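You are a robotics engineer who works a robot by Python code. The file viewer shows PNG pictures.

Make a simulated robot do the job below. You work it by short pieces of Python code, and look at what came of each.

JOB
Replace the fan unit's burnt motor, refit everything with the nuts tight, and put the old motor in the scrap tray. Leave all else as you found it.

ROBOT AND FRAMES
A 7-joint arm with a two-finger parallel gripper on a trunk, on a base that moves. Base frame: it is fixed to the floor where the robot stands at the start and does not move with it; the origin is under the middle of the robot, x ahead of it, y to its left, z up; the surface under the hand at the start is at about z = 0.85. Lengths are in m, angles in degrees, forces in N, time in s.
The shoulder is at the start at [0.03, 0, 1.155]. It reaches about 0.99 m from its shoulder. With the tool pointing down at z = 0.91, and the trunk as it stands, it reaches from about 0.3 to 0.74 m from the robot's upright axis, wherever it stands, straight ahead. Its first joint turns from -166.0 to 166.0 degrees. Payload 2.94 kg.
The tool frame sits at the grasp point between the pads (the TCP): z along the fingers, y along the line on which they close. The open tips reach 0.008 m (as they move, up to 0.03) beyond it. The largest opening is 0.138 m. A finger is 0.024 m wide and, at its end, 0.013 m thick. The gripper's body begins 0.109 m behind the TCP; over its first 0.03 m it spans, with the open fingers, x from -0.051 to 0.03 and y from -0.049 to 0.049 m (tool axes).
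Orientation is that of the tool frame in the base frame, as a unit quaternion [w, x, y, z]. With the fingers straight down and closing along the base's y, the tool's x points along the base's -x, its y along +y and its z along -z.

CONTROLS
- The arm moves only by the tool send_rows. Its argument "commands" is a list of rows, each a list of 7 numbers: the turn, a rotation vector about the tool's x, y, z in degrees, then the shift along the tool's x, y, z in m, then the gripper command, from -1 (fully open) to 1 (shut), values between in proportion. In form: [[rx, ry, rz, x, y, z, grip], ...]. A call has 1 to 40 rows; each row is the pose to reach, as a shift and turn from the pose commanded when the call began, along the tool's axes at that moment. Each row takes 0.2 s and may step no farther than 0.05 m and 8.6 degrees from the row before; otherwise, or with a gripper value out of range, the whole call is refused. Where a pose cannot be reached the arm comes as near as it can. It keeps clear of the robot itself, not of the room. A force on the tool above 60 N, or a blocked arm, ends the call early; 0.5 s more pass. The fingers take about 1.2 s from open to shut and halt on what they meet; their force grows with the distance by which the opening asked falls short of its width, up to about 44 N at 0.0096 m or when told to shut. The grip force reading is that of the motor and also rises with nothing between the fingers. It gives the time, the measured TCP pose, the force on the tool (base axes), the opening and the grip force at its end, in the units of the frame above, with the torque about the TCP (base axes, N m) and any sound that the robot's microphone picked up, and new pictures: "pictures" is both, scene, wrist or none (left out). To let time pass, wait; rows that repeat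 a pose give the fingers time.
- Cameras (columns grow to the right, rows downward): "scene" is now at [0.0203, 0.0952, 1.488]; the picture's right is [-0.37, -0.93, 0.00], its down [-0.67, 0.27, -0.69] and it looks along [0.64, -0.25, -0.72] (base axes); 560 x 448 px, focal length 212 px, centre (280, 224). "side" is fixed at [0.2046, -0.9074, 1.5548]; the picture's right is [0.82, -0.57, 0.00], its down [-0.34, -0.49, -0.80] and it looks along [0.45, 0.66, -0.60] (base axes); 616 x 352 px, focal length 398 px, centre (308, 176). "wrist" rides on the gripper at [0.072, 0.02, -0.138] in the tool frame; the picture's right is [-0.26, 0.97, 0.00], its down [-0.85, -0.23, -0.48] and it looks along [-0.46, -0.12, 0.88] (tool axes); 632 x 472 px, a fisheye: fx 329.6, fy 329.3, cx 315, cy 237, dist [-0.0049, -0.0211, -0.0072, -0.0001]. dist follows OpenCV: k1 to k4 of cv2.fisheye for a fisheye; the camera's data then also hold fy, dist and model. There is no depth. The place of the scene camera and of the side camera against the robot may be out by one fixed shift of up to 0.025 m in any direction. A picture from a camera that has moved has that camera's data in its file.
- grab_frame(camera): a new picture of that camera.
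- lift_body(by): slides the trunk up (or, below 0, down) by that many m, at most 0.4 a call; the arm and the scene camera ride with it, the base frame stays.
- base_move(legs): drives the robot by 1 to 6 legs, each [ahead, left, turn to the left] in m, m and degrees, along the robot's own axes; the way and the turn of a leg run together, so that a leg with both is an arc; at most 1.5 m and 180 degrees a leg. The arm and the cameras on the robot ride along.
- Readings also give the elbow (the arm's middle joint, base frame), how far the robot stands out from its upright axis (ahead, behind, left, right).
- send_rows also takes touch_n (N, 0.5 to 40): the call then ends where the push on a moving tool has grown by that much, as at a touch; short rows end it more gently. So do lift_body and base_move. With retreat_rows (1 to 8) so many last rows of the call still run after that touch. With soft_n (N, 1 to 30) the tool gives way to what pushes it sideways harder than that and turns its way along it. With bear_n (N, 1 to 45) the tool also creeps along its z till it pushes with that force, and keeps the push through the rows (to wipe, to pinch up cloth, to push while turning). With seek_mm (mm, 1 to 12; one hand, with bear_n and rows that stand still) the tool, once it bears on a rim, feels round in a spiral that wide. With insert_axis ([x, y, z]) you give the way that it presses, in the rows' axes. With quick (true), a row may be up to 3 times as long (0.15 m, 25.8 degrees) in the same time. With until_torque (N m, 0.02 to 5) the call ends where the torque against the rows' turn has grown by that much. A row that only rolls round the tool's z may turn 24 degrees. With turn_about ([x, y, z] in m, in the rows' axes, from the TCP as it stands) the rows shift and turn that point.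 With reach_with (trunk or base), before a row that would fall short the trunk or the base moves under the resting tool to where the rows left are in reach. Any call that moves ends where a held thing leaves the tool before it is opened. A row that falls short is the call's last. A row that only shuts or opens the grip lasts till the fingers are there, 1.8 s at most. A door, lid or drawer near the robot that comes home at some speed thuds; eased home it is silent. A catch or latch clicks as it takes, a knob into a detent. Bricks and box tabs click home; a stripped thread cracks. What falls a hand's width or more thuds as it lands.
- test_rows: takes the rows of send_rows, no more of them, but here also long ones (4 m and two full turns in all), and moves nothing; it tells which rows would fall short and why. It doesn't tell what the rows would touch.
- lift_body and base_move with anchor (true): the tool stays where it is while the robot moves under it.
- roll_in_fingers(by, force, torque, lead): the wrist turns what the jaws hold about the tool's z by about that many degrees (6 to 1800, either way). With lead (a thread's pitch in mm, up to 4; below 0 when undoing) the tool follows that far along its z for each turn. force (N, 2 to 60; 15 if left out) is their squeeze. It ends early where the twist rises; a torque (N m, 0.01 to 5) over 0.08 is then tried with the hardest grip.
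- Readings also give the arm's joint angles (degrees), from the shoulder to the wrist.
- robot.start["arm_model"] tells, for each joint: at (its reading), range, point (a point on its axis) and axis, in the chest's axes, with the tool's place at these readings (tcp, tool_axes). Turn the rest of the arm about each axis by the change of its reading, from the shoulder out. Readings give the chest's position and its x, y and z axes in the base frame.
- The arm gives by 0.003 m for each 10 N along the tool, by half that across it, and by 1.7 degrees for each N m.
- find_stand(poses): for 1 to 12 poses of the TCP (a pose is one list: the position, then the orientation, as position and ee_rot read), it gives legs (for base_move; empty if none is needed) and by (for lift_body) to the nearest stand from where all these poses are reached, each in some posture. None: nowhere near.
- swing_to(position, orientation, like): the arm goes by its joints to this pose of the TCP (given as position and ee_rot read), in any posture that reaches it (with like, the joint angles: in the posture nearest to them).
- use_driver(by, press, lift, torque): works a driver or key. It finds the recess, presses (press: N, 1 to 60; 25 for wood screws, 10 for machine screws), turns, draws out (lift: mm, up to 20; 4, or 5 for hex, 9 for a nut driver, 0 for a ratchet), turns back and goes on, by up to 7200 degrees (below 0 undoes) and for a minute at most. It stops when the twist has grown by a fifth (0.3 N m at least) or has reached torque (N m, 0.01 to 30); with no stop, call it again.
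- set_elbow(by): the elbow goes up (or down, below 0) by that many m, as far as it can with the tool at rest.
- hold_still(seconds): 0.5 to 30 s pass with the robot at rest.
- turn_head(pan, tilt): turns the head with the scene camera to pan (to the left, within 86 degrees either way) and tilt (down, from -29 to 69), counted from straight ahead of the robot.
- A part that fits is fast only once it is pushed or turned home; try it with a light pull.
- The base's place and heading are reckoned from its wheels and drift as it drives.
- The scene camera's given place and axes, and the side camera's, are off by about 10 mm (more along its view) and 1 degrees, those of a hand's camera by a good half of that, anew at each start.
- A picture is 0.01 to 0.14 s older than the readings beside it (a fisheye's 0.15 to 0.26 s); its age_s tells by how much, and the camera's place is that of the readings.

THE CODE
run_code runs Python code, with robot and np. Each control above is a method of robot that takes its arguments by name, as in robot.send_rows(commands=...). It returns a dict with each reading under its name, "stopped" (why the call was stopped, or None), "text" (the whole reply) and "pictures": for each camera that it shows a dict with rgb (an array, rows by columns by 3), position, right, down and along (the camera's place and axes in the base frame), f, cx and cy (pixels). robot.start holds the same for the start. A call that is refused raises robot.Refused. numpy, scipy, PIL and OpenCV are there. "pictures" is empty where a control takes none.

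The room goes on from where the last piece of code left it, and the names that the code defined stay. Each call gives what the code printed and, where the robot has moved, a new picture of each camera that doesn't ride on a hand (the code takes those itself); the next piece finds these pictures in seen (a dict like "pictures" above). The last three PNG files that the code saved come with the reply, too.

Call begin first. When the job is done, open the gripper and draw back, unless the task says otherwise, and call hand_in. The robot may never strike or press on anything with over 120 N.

Request:
begin()

```text
The code runs in /workdir/runs/start0.
time_s: 0.0
position: [0.3862, 0.1927, 1.1664]
ee_rot: [0.001, -0.001, 1.0, 0.0]
ft_force: [0.5, -1.0, 0.6]
moment: [0.0, 0.0, 0.01]
gripper_width: 0.1381
gripper_force: 0.1
joint angles: [-26.3, 4.4, 2.4, 103.1, -0.2, 72.5, 28.7]
elbow: [0.0862, 0.0297, 1.5115]
trunk travel left (down, up): [-0.375, 0.079]
robot x, y, heading: [-0.0035, -0.0022, 0.0]
stands out: [0.438, 0.283, 0.287, 0.283]
chest position: [-0.0004, 0.0003, 1.1546]
chest axes: [[1.0, 0.0, 0.0], [0.0, 1.0, 0.0], [0.0, 0.0, 1.0]]
head pan, tilt: [-21.6, 46.3]
at 0 s; pictures: scene, side
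```

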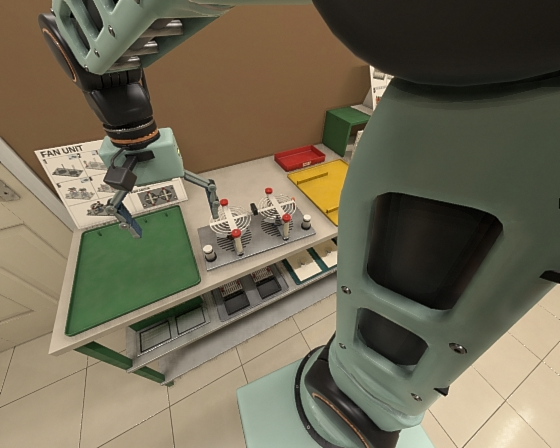

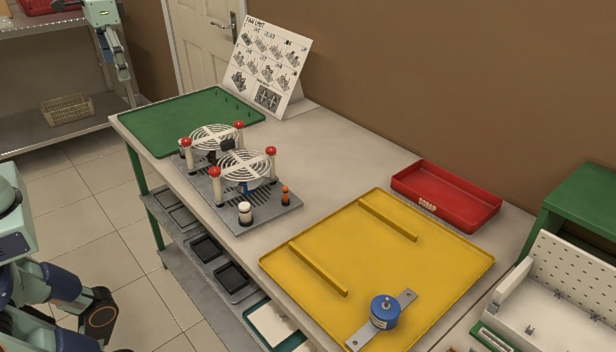

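```python
from PIL import Image
import cv2
print(robot.start.keys())
print(robot.start['arm_model'])
for k,v in robot.start['pictures'].items():
    print(k,{a:b for a,b in v.items() if a!='rgb'})
def save(img,name,s=1,crop=None):
    if isinstance(img,dict): img=img['rgb']
    if crop: img=img[crop[1]:crop[3],crop[0]:crop[2]]
    im=Image.fromarray(np.ascontiguousarray(img))
    if s!=1: im=im.resize((int(im.width*s),int(im.height*s)),Image.BICUBIC)
    im.save(name)
r=robot.grab_frame(camera='wrist')
print(r.keys()); print(r['text'])
w=r['pictures']['wrist']; print({a:b for a,b in w.items() if a!='rgb'})
save(w,'w.png',2)
save(robot.start['pictures']['side'],'side.png',2.5)
save(robot.start['pictures']['scene'],'sc.png',4,(20,120,360,360))
```

```text
dict_keys(['stopped', 'text', 'time_s', 'position', 'ee_rot', 'ft_force', 'moment', 'gripper_width', 'gripper_force', 'joint angles', 'elbow', 'trunk travel left (down, up)', 'robot x, y, heading', 'stands out', 'chest position', 'chest axes', 'head pan, tilt', 'pictures', 'arm_model'])
{'at': [-26.3, 4.4, 2.36, 103.08, -0.19, 72.51, 28.71], 'range': [[-164.0, 164.0], [-84.0, 118.0], [-147.0, 147.0], [2.0, 147.0], [-164.0, 164.0], [-115.0, 115.0], [-172.0, 172.0]], 'point': [[0.03, 0.0, -0.14], [0.03, 0.0, 0.0], [0.0374, 0.0037, 0.1077], [0.0847, 0.0286, 0.3563], [0.1875, 0.0848, 0.3553], [0.3866, 0.1938, 0.2838], [0.3866, 0.1938, 0.2138]], 'axis': [[0.0, 0.0, -1.0], [-0.4431, 0.8965, 0.0], [0.0689, 0.034, 0.997], [-0.4795, 0.8775, 0.0032], [0.8365, 0.4582, -0.3004], [-0.4804, 0.877, 0.0], [0.0, 0.0001, -1.0]], 'slides': [False, False, False, False, False, False, False], 'tcp': [0.3866, 0.1938, 0.0118], 'tool_axes': [[-1.0, 0.0, 0.0], [0.0, 1.0, 0.0001], [0.0, 0.0001, -1.0]]}
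scene {'position': array([0.0203, 0.0952, 1.488 ]), 'right': array([-0.3688, -0.9295,  0.    ]), 'down': array([-0.6723,  0.2668, -0.6905]), 'along': array([ 0.6418, -0.2547, -0.7233]), 'f': 212.1, 'cx': 280.0, 'cy': 224.0, 'age_s': 0.019}
wrist {'position': array([0.3142, 0.2134, 1.3058]), 'right': array([ 2.615e-01,  9.652e-01, -5.000e-04]), 'down': array([ 0.8489, -0.2298,  0.476 ]), 'along': array([ 0.4594, -0.1249, -0.8794]), 'f': 329.6, 'cx': 315.0, 'cy': 237.0, 'fy': 329.3, 'dist': array([-0.0049, -0.0211, -0.0072, -0.0001]), 'model': 'fisheye', 'age_s': 0.205}
side {'position': array([ 0.2046, -0.9074,  1.5548]), 'right': array([ 0.8243, -0.5662,  0.    ]), 'down': array([-0.3388, -0.4932, -0.8012]), 'along': array([ 0.4537,  0.6604, -0.5983]), 'f': 398.4, 'cx': 308.0, 'cy': 176.0, 'age_s': 0.114}
dict_keys(['stopped', 'text', 'taken', 'pictures'])
taken
{'position': array([0.3142, 0.2134, 1.3058]), 'right': array([ 2.615e-01,  9.652e-01, -5.000e-04]), 'down': array([ 0.8489, -0.2298,  0.476 ]), 'along': array([ 0.4594, -0.1249, -0.8794]), 'f': 329.6, 'cx': 315.0, 'cy': 237.0, 'fy': 329.3, 'dist': array([-0.0049, -0.0211, -0.0072, -0.0001]), 'model': 'fisheye', 'age_s': 0.205}
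at 0 s; pictures: w.png, side.png, sc.png
```

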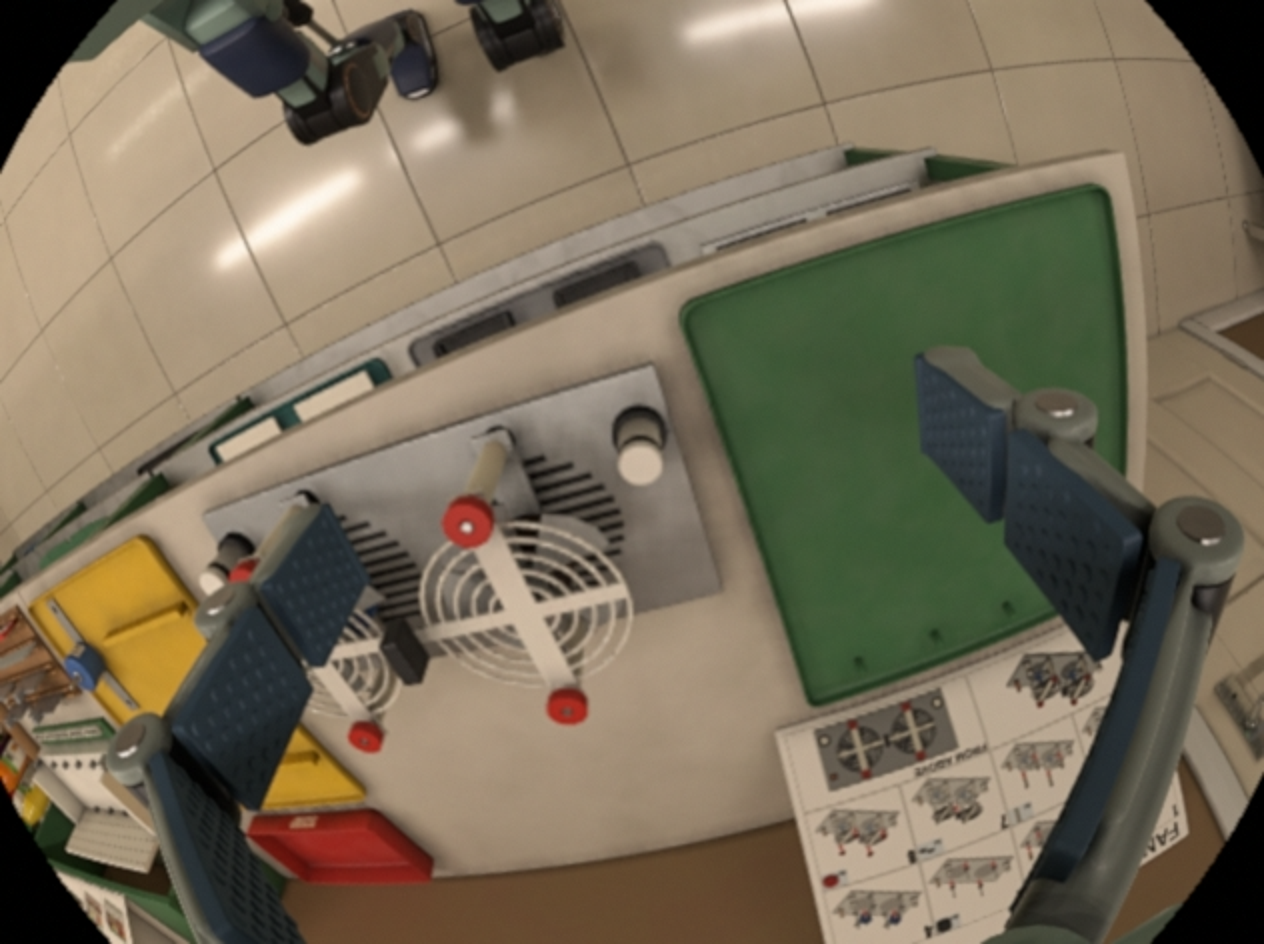

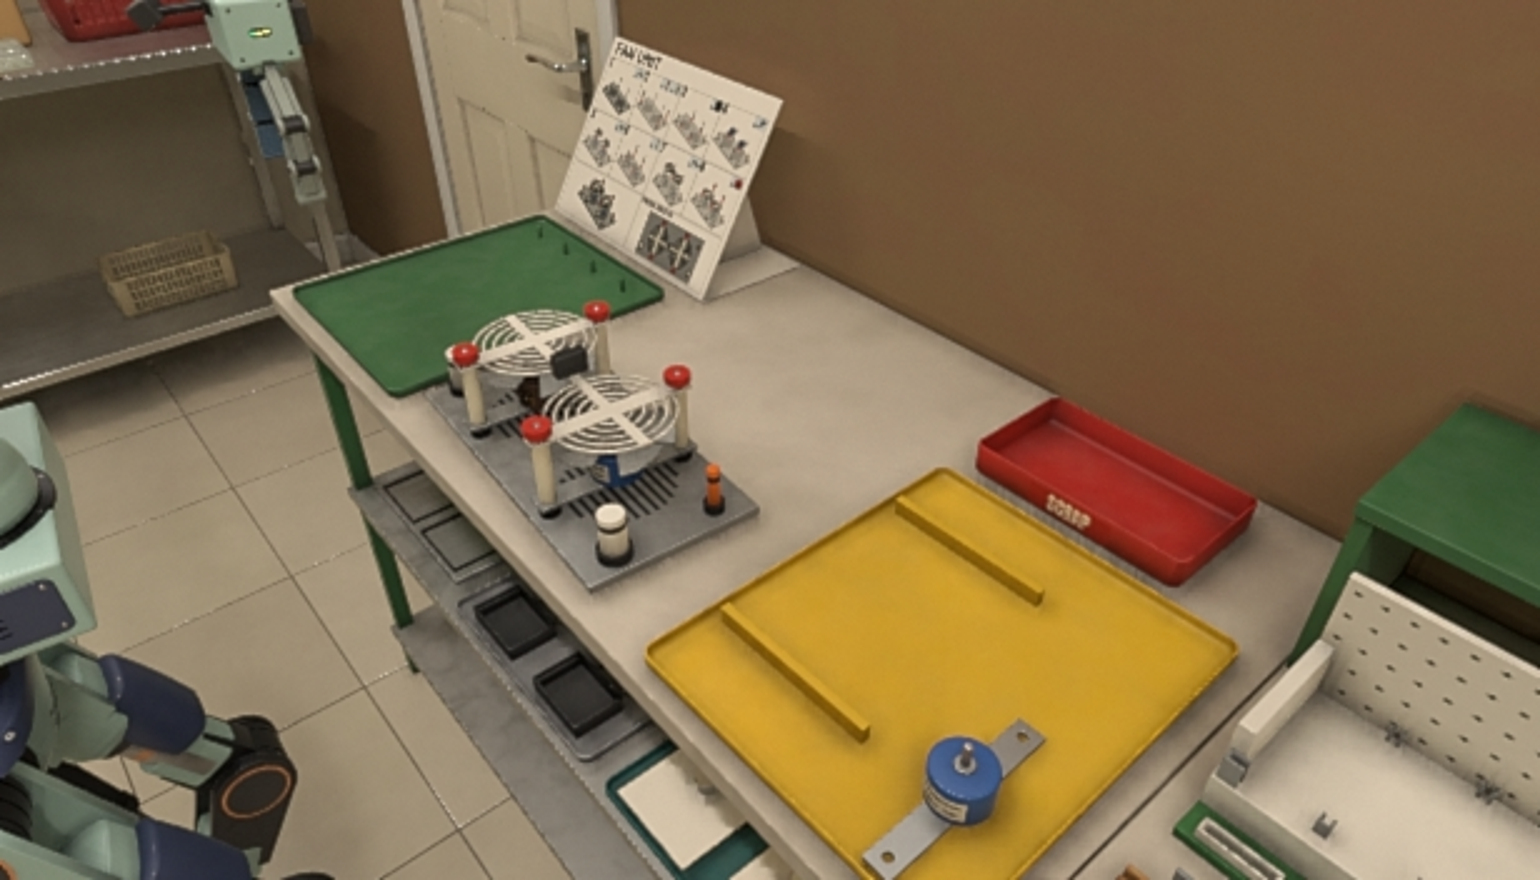

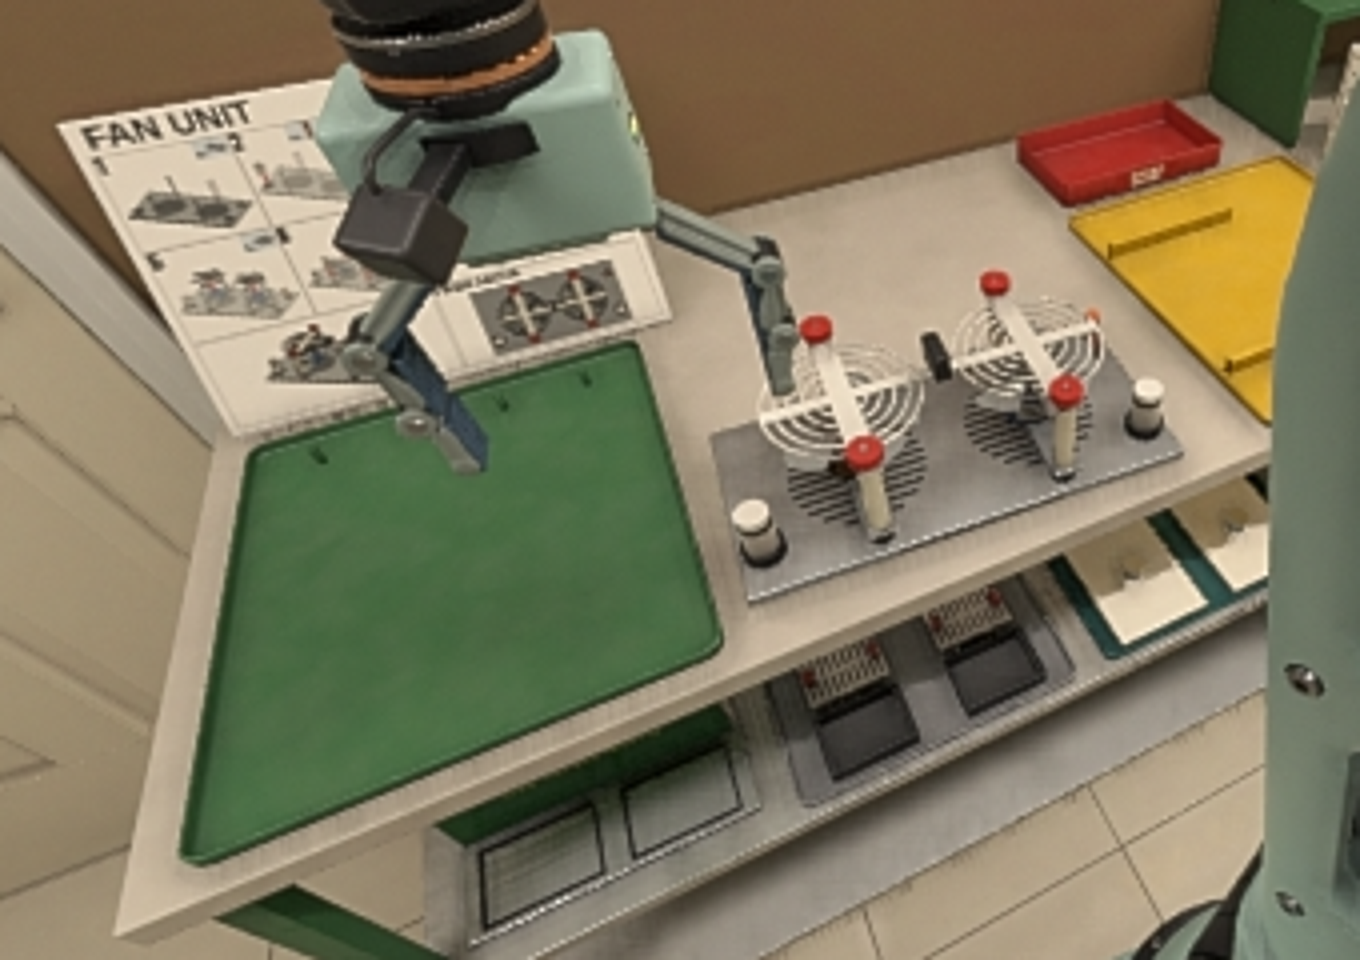

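```python
from scipy.spatial.transform import Rotation as Rot, Slerp
import math, time
def q2R(q): return Rot.from_quat([q[1],q[2],q[3],q[0]]).as_matrix()
def R2q(R):
    x,y,z,w=Rot.from_matrix(R).as_quat(); return [w,x,y,z]
def ray(c,u,v):
    x=(u-c['cx'])/c['f']; y=(v-c['cy'])/c.get('fy',c['f'])
    if c.get('model')=='fisheye':
        td=math.hypot(x,y); t=td; k=c['dist']
        for _ in range(30):
            t=td/(1+k[0]*t**2+k[1]*t**4+k[2]*t**6+k[3]*t**8)
        s=math.sin(t)/td if td>1e-9 else 1
        d=x*s*c['right']+y*s*c['down']+math.cos(t)*c['along']
    else: d=x*c['right']+y*c['down']+c['along']
    return d/np.linalg.norm(d)
def proj(c,P):
    P=np.asarray(P,float); d=P-c['position']
    x=d@c['right']; y=d@c['down']; z=d@c['along']
    if c.get('model')=='fisheye':
        r=np.hypot(x,y); t=np.arctan2(r,z); k=c['dist']
        td=t*(1+k[0]*t**2+k[1]*t**4+k[2]*t**6+k[3]*t**8)
        s=td/np.maximum(r,1e-12)
        return np.stack([c['cx']+c['f']*x*s,c['cy']+c['fy']*y*s],-1)
    return np.stack([c['cx']+c['f']*x/z,c['cy']+c['f']*y/z],-1)
def onz(c,u,v,z):
    d=ray(c,u,v); return c['position']+d*(z-c['position'][2])/d[2]
def tri(obs):
    A=np.zeros((3,3)); b=np.zeros(3)
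    for c,u,v in obs:
        d=ray(c,u,v); M=np.eye(3)-np.outer(d,d); A+=M; b+=M@c['position']
    P=np.linalg.solve(A,b)
    return P,[np.round(proj(c,P)-[u,v],1) for c,u,v in obs]
np.set_printoptions(precision=4,suppress=True,linewidth=160)
S0=robot.start['pictures']['side']; C0=robot.start['pictures']['scene']; W0=w
def sc(u,v): return (C0,20+u/4,120+v/4)
def sd(u,v): return (S0,u/2.5,v/2.5)
def wr(u,v): return (W0,u/2,v/2)
for n,o in dict(nutLN=[sc(864,450),sd(465,351),wr(468,523)],nutLF=[sc(817,325),sd(597,309),wr(568,708)],nutRF=[sc(995,280),sd(677,374),wr(366,738)],nutRN=[sc(1066,387),sd(537,427)],
   boardBR=[sc(672,320),sd(706,298),wr(777,732)],boardTL=[sc(57,125),sd(617,38)],greenNR=[sc(722,650),sd(392,396),wr(682,310)],peg=[sc(587,386),sd(623,292),wr(858,660)]).items():
    print(n,tri(o))
for n,p in dict(motor=(965,760),scrap=(1115,490),yel=(647,655)).items(): print(n,onz(*sd(*p),0.87))
```

```text
nutLN (array([0.4766, 0.0637, 0.982 ]), [array([-0.2,  2.4]), array([ 4.9, -4.8]), array([-5.7, -9. ])])
nutLF (array([0.6393, 0.0701, 0.984 ]), [array([-0.8,  2.1]), array([ 3.6, -5.5]), array([-6.3, -7.9])])
nutRF (array([ 0.6466, -0.1057,  0.9828]), [array([-0.2,  1.4]), array([ 3.9, -5.9]), array([-3.9, -8. ])])
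nutRN (array([ 0.4761, -0.1155,  0.9821]), [array([1.8, 3.3]), array([ 2.7, -4.3])])
boardBR (array([0.8696, 0.2138, 0.8607]), [array([-0.7,  0.7]), array([ 1.9, -3.9]), array([-3.9, -5.3])])
boardTL (array([0.9568, 0.622 , 1.1236]), [array([3.3, 3.8]), array([ 0.3, -3.5])])
greenNR (array([0.4188, 0.2134, 0.8598]), [array([-0.6,  3.1]), array([ 5.6, -4.2]), array([-5.9, -7.9])])
peg (array([0.7837, 0.3044, 0.8618]), [array([-0.2,  1.5]), array([ 2.5, -5.1]), array([-4.4, -6.6])])
motor [ 0.6097 -0.5944  0.87  ]
scrap [ 0.9792 -0.436   0.87  ]
yel [ 0.4521 -0.3535  0.87  ]
at 0 s; pictures: none, as the robot has not moved
```

```python
ST={'cmdp':None,'cmdR':None,'grip':-1.0,'last':robot.start}
R0=np.array([[-1,0,0],[0,1,0],[0,0,-1.]])
def Rz(a): return Rot.from_euler('z',a,degrees=True).as_matrix()
def Ry(a): return Rot.from_euler('y',a,degrees=True).as_matrix()
def Rx(a): return Rot.from_euler('x',a,degrees=True).as_matrix()
def Rd(yaw=0,tilt=0): return Rz(yaw)@Ry(-tilt)@R0   # tilt>0: fingers point forward
def sync(r):
    ST['last']=r; ST['cmdp']=np.array(r['position'],float); ST['cmdR']=q2R(r['ee_rot'])
sync(robot.start)
def brief(r):
    R=q2R(r['ee_rot'])
    print('t=%.1f'%r['time_s'],'p',np.array(r['position']),'z',R[:,2].round(3),'yaw %.1f'%np.degrees(np.arctan2(-R[0,1],R[1,1])),'F',r['ft_force'],'M',r['moment'],'w',r['gripper_width'],'gf',r['gripper_force'],'stop',r['stopped'], ('SOUND '+str(r['sound'])) if 'sound' in r else '')
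def mkrows(p,R,grip,step,astep,hold=0):
    p0,Rc=ST['cmdp'],ST['cmdR']
    dp=Rc.T@(np.asarray(p,float)-p0); rv=Rot.from_matrix(Rc.T@R).as_rotvec(degrees=True)
    n=max(1,int(math.ceil(max(np.linalg.norm(dp)/step,np.linalg.norm(rv)/astep)-1e-9)))
    n=min(n,40-hold)
    rows=[list(rv*i/n)+list(dp*i/n)+[grip] for i in range(1,n+1)]
    rows+= [rows[-1]]*hold
    return [[float(x) for x in r] for r in rows]
def move(p=None,R=None,grip=None,step=0.03,astep=6,hold=0,quiet=False,**kw):
    if p is None: p=ST['cmdp']
    if R is None: R=ST['cmdR']
    if grip is None: grip=ST['grip']
    rows=mkrows(p,R,grip,step,astep,hold)
    r=robot.send_rows(commands=rows,**kw)
    ST['grip']=grip; ST['last']=r
    if r['stopped'] or 'bear_n' in kw or 'soft_n' in kw: sync(r)
    else: ST['cmdp']=np.array(p,float); ST['cmdR']=R
    if not quiet: brief(r)
    return r
def test(p,R):
    print(robot.test_rows(commands=mkrows(p,R,ST['grip'],0.04,8))['text'])
def wrist():
    return robot.grab_frame(camera='wrist')['pictures']['wrist']
def vview(c,target,up,fov=40,size=(1000,1000),name=None):
    # virtual pinhole view from camera c toward target point
    a=np.asarray(target,float)-c['position']; a/=np.linalg.norm(a)
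    rgt=np.cross(a,up); rgt/=np.linalg.norm(rgt); dn=np.cross(a,rgt)
    f=size[0]/2/np.tan(np.radians(fov/2))
    U,V=np.meshgrid(np.arange(size[0])-size[0]/2,np.arange(size[1])-size[1]/2)
    D=a+U[...,None]/f*rgt+V[...,None]/f*dn
    uv=proj(c,c['position']+D).astype(np.float32)
    img=cv2.remap(c['rgb'],uv[...,0],uv[...,1],cv2.INTER_CUBIC)
    if name: Image.fromarray(img).save(name)
    return dict(rgb=img,position=c['position'],right=rgt,down=dn,along=a,f=f,cx=size[0]/2,cy=size[1]/2)
test([0.70,0.36,1.08],Rd(15,40))
r=move([0.70,0.36,1.10],Rd(15,40))
print(r['text'])
W1=wrist(); save(W1,'w.png',2)
vview(W1,[0.91,0.42,0.99],[0,0,1],80,(1400,1100),'v.png');
```

```text
every row is in reach
t=3.1 p [0.7013 0.3626 1.1003] z [ 0.618  0.163 -0.769] yaw 15.0 F [-0.9, 0.5, -0.6] M [0.0, -0.03, -0.01] w 0.1381 gf 0.0 stop None 
time_s: 3.1
position: [0.7013, 0.3626, 1.1003]
ee_rot: [0.337, -0.123, 0.932, 0.043]
ft_force: [-0.9, 0.5, -0.6]
moment: [0.0, -0.03, -0.01]
gripper_width: 0.1381
gripper_force: 0.0
joint angles: [-33.0, 40.3, -1.1, 71.4, -20.1, 31.6, 31.2]
elbow: [0.2479, 0.1412, 1.4067]
joints allow a turn about the tool's z of: [190.0, -230.0]
trunk travel left (down, up): [-0.375, 0.079]
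robot x, y, heading: [-0.0035, -0.0022, 0.0]
stands out: [0.737, 0.283, 0.447, 0.283]
chest position: [-0.0006, 0.0002, 1.1546]
chest axes: [[1.0, 0.0, 0.0002], [0.0, 1.0, 0.0001], [-0.0002, -0.0001, 1.0]]
head pan, tilt: [-21.6, 46.3]
at 3 s; pictures: scene, side, w.png, v.png
```

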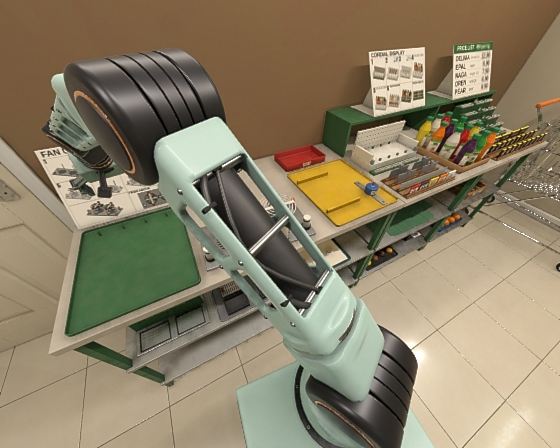

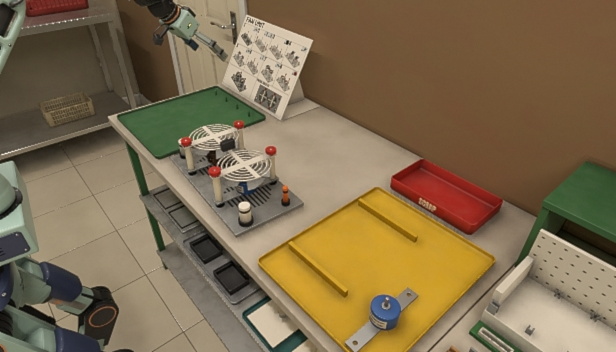

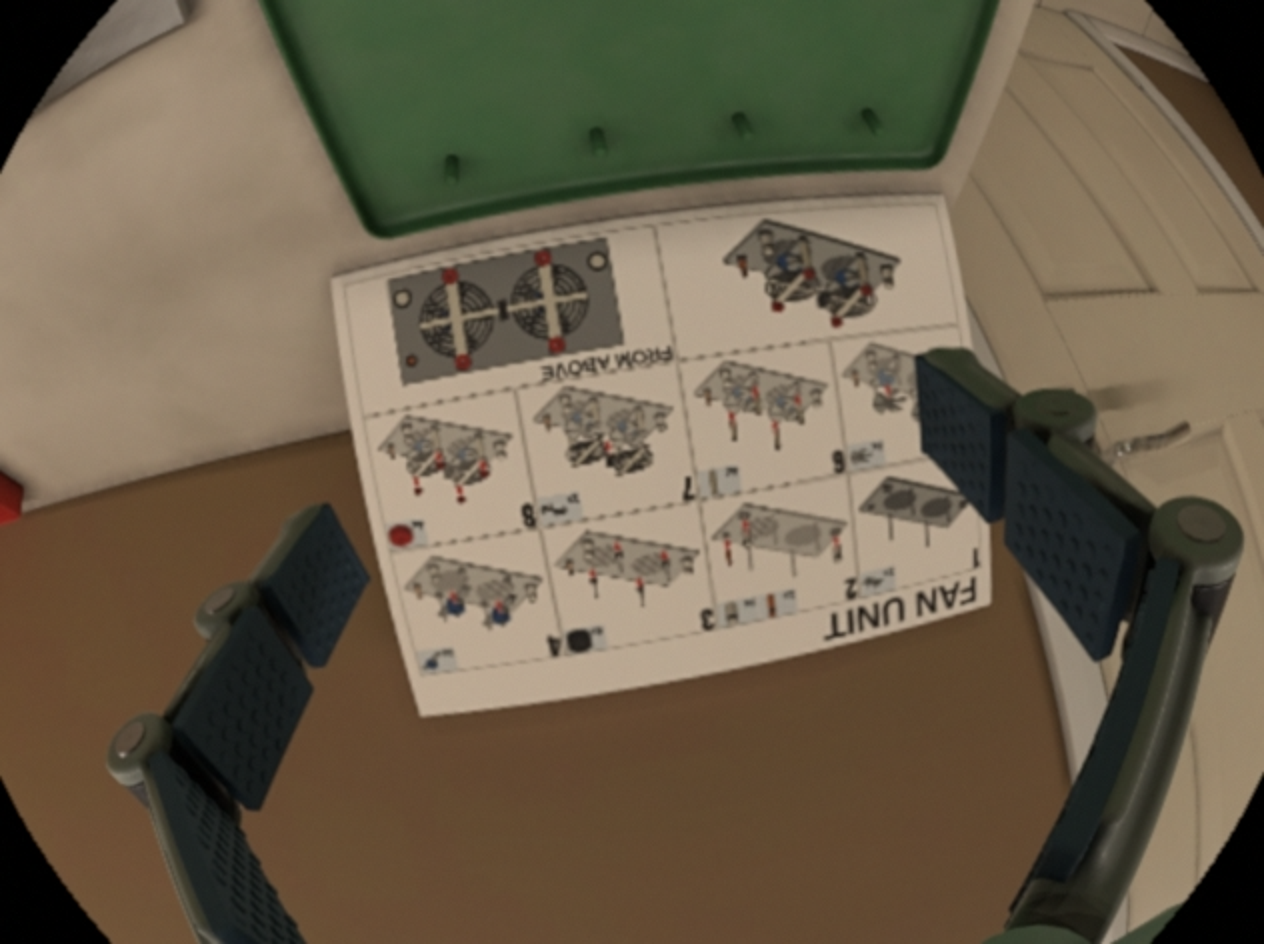

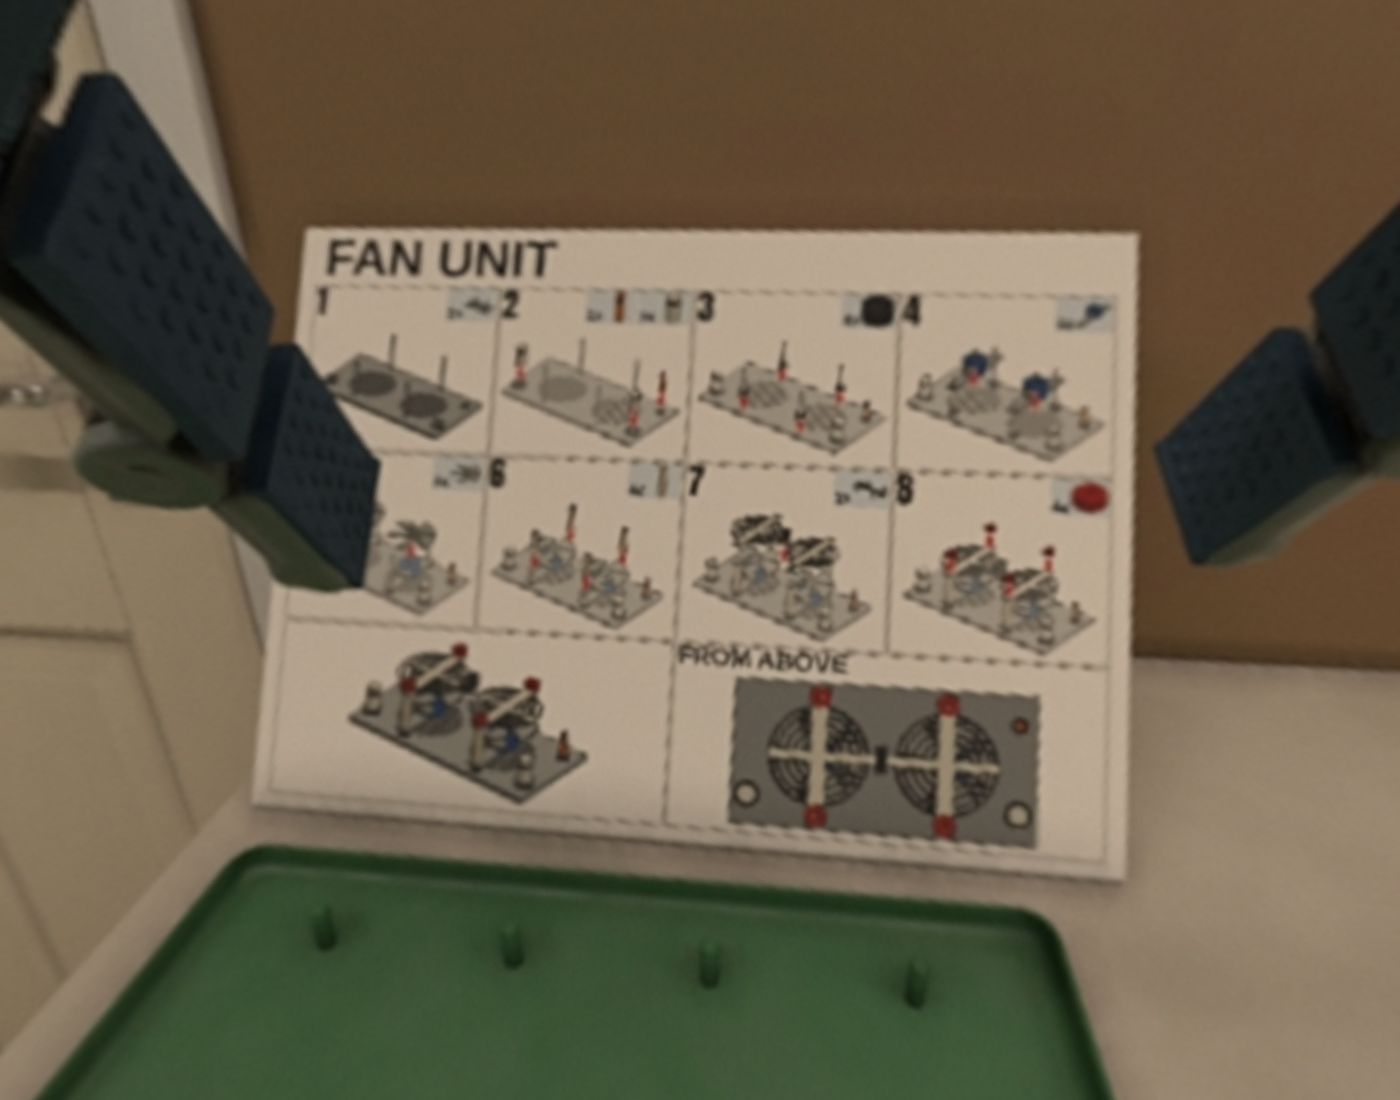

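```python
test([0.80,0.44,1.05],Rd(15,42))
r=move([0.80,0.44,1.06],Rd(15,42))
W2=wrist()
vview(W2,[0.92,0.43,1.02],[0,0,1],90,(1600,1100),'v.png');
r=move([0.80,0.33,1.06],Rd(15,42))
W3=wrist()
vview(W3,[0.92,0.33,1.02],[0,0,1],80,(1500,1100),'v2.png');
```

```text
would fall short: row 4 (row 4: the arm is stretched; short by 0.009 m and 0.0 degrees; the last pose is in reach with the trunk moved by 0.05 m; with reach_with the robot looks for a place from which the rows are in reach)
t=4.7 p [0.7934 0.435  1.0605] z [ 0.643  0.168 -0.747] yaw 14.7 F [0.3, -0.8, 0.4] M [0.03, 0.03, 0.0] w 0.1381 gf 0.1 stop None 
t=6.3 p [0.7934 0.3265 1.059 ] z [ 0.646  0.171 -0.744] yaw 14.9 F [0.2, -0.2, 0.0] M [-0.03, 0.01, 0.02] w 0.1381 gf 0.0 stop None
at 6 s; pictures: scene, side, v.png, v2.png
```

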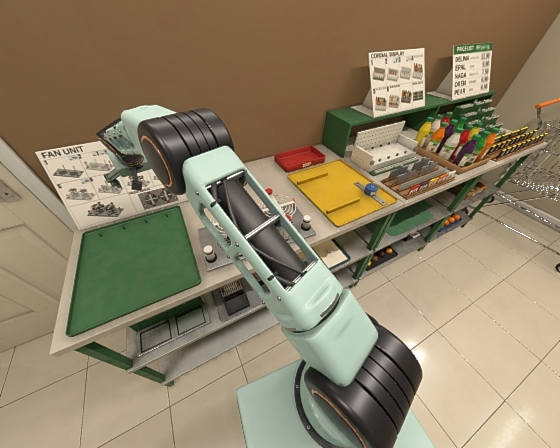

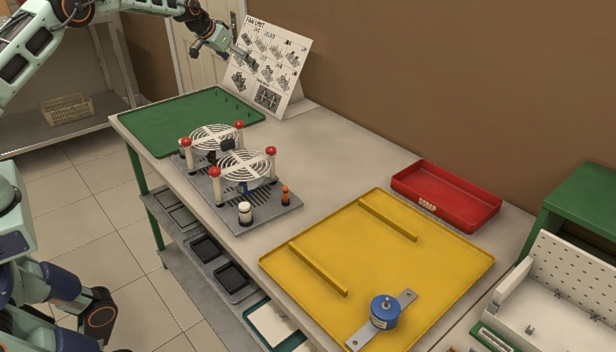

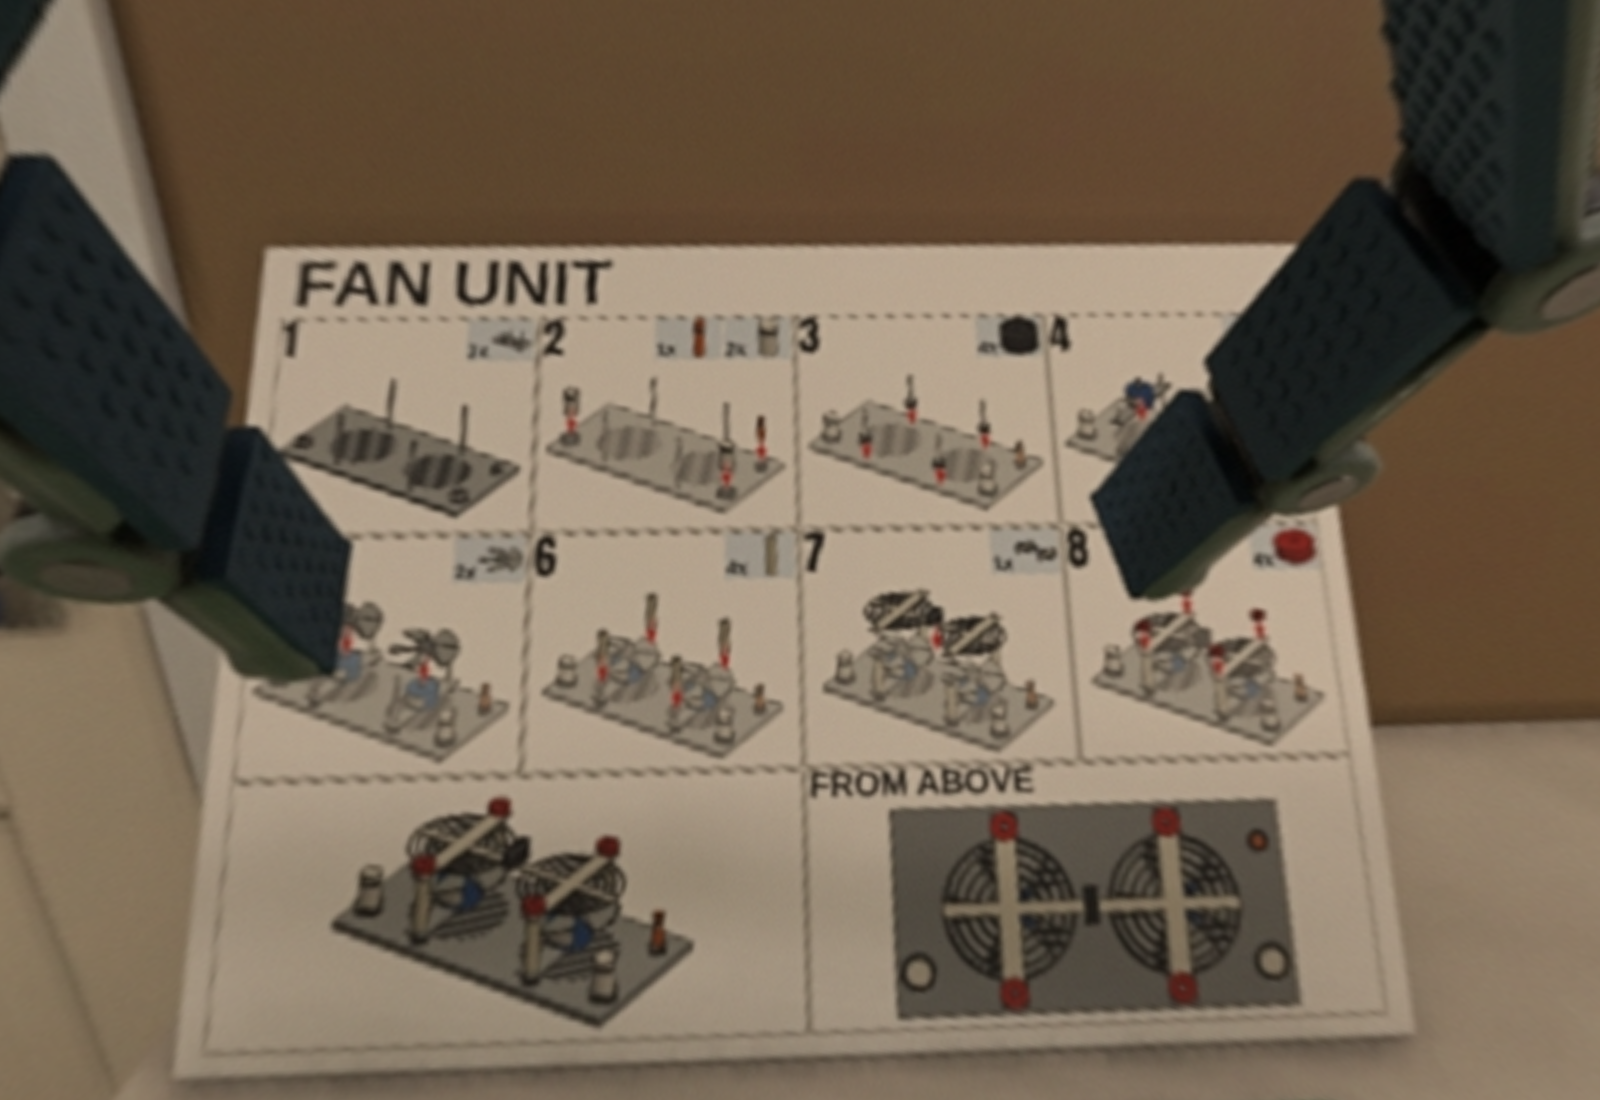

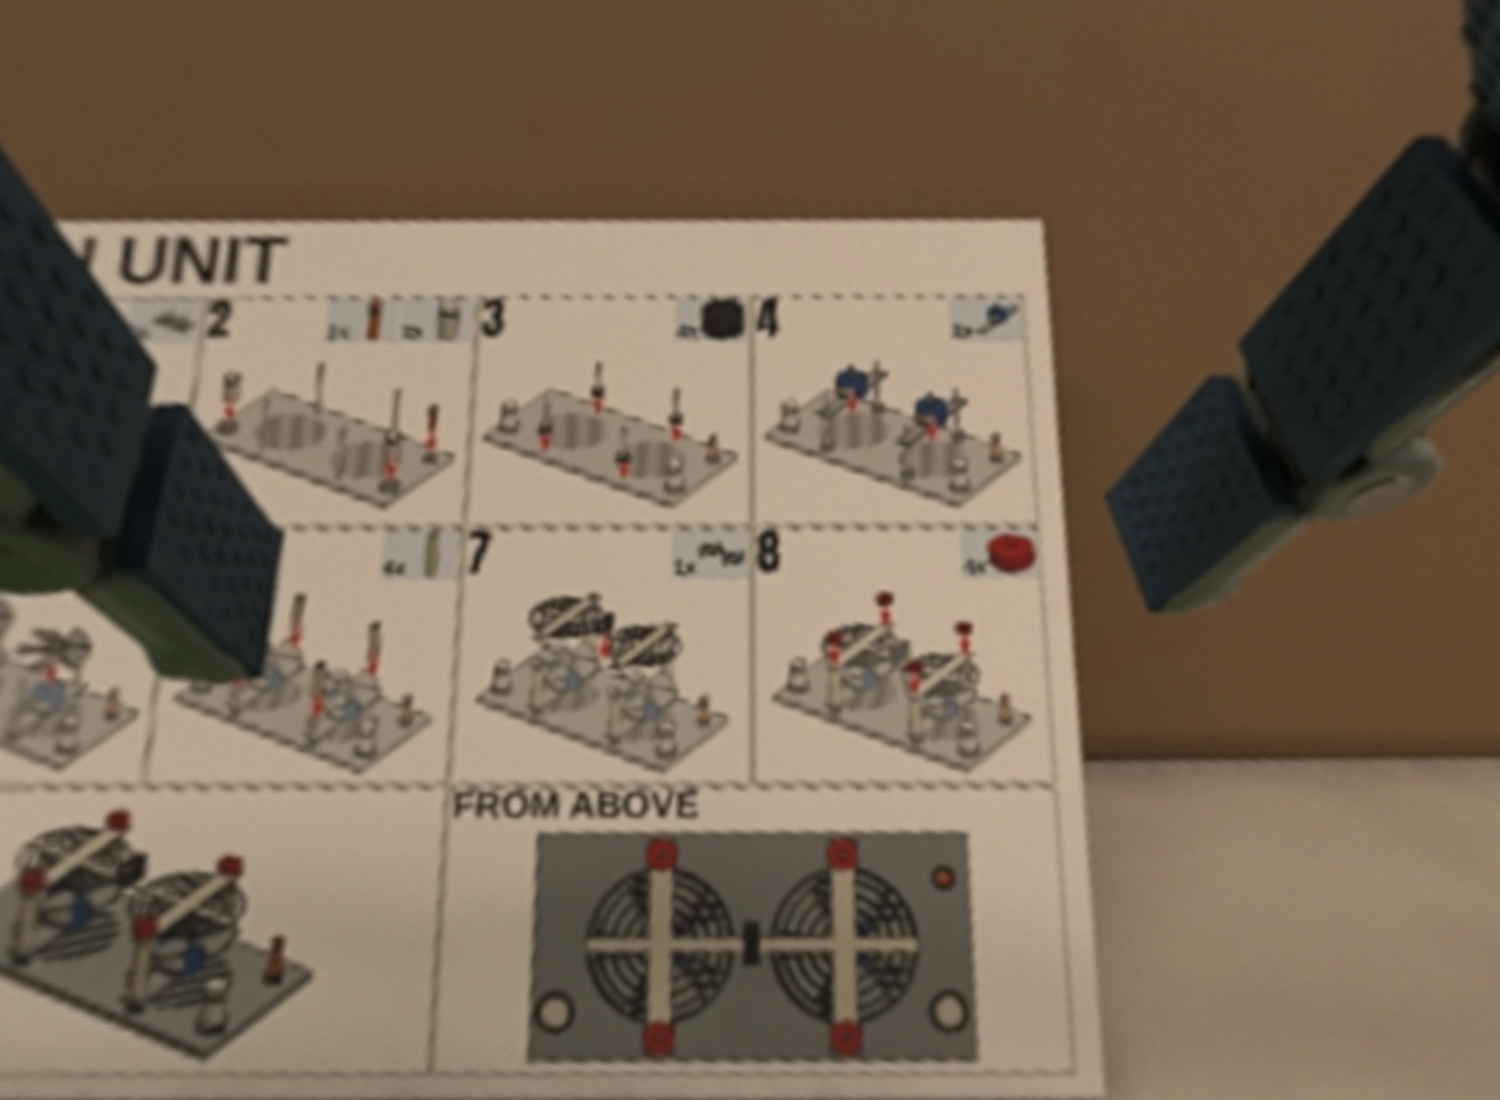

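```python
def cur():
    r=ST['last']; return np.array(r['position'],float),q2R(r['ee_rot'])
def move(p=None,R=None,grip=None,step=0.03,astep=6,hold=0,quiet=False,**kw):
    p0,Rc=cur(); ST['cmdp'],ST['cmdR']=p0,Rc
    if p is None: p=p0
    if R is None: R=Rc
    if grip is None: grip=ST['grip']
    rows=mkrows(p,R,grip,step,astep,hold)
    r=robot.send_rows(commands=rows,**kw)
    ST['grip']=grip; ST['last']=r
    if not quiet: brief(r)
    return r
def rel(d=(0,0,0),yaw=0,grip=None,step=0.02,astep=6,hold=0,quiet=False,**kw):
    p0,Rc=cur()
    return move(p0+np.array(d,float),Rz(yaw)@Rc,grip,step,astep,hold,quiet,**kw)
def test(p,R):
    ST['cmdp'],ST['cmdR']=cur()
    print(robot.test_rows(commands=mkrows(p,R,ST['grip'],0.04,8))['text'])
V={}
def snap(n,wait=True):
    if wait: ST['last']=robot.hold_still(seconds=0.5)
    c=wrist(); c['tcp'],c['R']=cur(); V[n]=c; return c
move([0.65,0.2,1.13],Rd(0,10))
move([0.56,0.0,1.10],Rd(0,0)); save(snap('a'),'a.png',2)
move([0.56,-0.03,1.08],Rd(90,0)); save(snap('b'),'b.png',2)
print(ST['last']['text'])
move([0.56,-0.03,1.08],Rd(0,0))
move([0.56,-0.0,1.08],Rd(-90,0)); save(snap('c'),'c.png',2)
print(ST['last']['text'])
for k in 'abc':
    c=V[k]; print(c['R'].T@(c['position']-c['tcp']), c['R'].T@c['right'],c['R'].T@c['along'])
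```

```text
t=8.2 p [0.65   0.1981 1.1313] z [ 0.171  0.008 -0.985] yaw 0.2 F [1.5, -0.1, -0.4] M [0.03, -0.01, 0.01] w 0.1381 gf 0.0 stop None 
t=10.3 p [ 0.5615 -0.0005  1.1015] z [ 0.006 -0.004 -1.   ] yaw -0.2 F [-0.2, 0.1, 0.2] M [0.01, 0.0, -0.01] w 0.1381 gf 0.0 stop None 
t=14.4 p [ 0.5596 -0.0294  1.0802] z [-0.004  0.004 -1.   ] yaw 90.3 F [-0.3, -0.6, -0.1] M [0.01, -0.01, 0.01] w 0.1381 gf 0.1 stop None 
time_s: 14.9
position: [0.5597, -0.0293, 1.0801]
ee_rot: [0.001, 0.709, -0.705, -0.003]
ft_force: [1.0, -0.1, 0.0]
mean force: [0.46, 0.17, 0.19]
moment: [-0.01, 0.01, -0.01]
gripper_width: 0.1381
gripper_force: 0.0
joint angles: [18.4, 29.1, 21.5, 86.0, -10.8, 67.4, -85.4]
elbow: [0.2221, -0.0516, 1.4581]
trunk travel left (down, up): [-0.375, 0.079]
robot x, y, heading: [-0.0035, -0.0022, 0.0]
stands out: [0.653, 0.283, 0.283, 0.283]
chest position: [-0.0003, -0.0002, 1.1572]
chest axes: [[1.0, 0.0, 0.0], [0.0, 1.0, 0.0], [0.0, 0.0, 1.0]]
head pan, tilt: [-21.6, 46.3]
t=18.3 p [ 0.5589 -0.0297  1.0804] z [ 0.002  0.002 -1.   ] yaw 0.0 F [-0.6, 0.4, -1.4] M [0.01, -0.01, 0.0] w 0.1381 gf 0.0 stop None 
t=21.9 p [0.5613 0.0014 1.0794] z [ 0.003 -0.003 -1.   ] yaw -90.2 F [0.6, -1.1, 0.3] M [-0.02, 0.0, -0.02] w 0.1381 gf 0.0 stop None 
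time_s: 22.4
position: [0.5612, 0.0015, 1.0797]
ee_rot: [0.001, 0.708, 0.707, 0.0]
ft_force: [0.1, -0.6, 0.3]
mean force: [-0.3, 0.29, 0.42]
moment: [0.04, 0.0, -0.01]
gripper_width: 0.1381
gripper_force: 0.0
joint angles: [-10.2, 28.1, -14.1, 86.4, 7.1, 66.3, 84.9]
elbow: [0.2254, 0.0276, 1.4589]
trunk travel left (down, up): [-0.375, 0.079]
robot x, y, heading: [-0.0035, -0.0022, 0.0]
stands out: [0.654, 0.283, 0.283, 0.283]
chest position: [-0.0003, -0.0002, 1.1572]
chest axes: [[1.0, 0.0, 0.0], [0.0, 1.0, 0.0], [0.0, 0.0, 1.0]]
head pan, tilt: [-21.6, 46.3]
[ 0.0726  0.0211 -0.1386] [-0.2614  0.9652  0.0006] [-0.4587 -0.1247  0.8797]
[ 0.0712  0.0204 -0.1379] [-0.2628  0.9649 -0.0023] [-0.461  -0.1235  0.8787]
[ 0.0716  0.0182 -0.1378] [-0.262   0.9651  0.0005] [-0.4585 -0.125   0.8799]
at 22 s; pictures: scene, side, a.png, b.png, c.png
```

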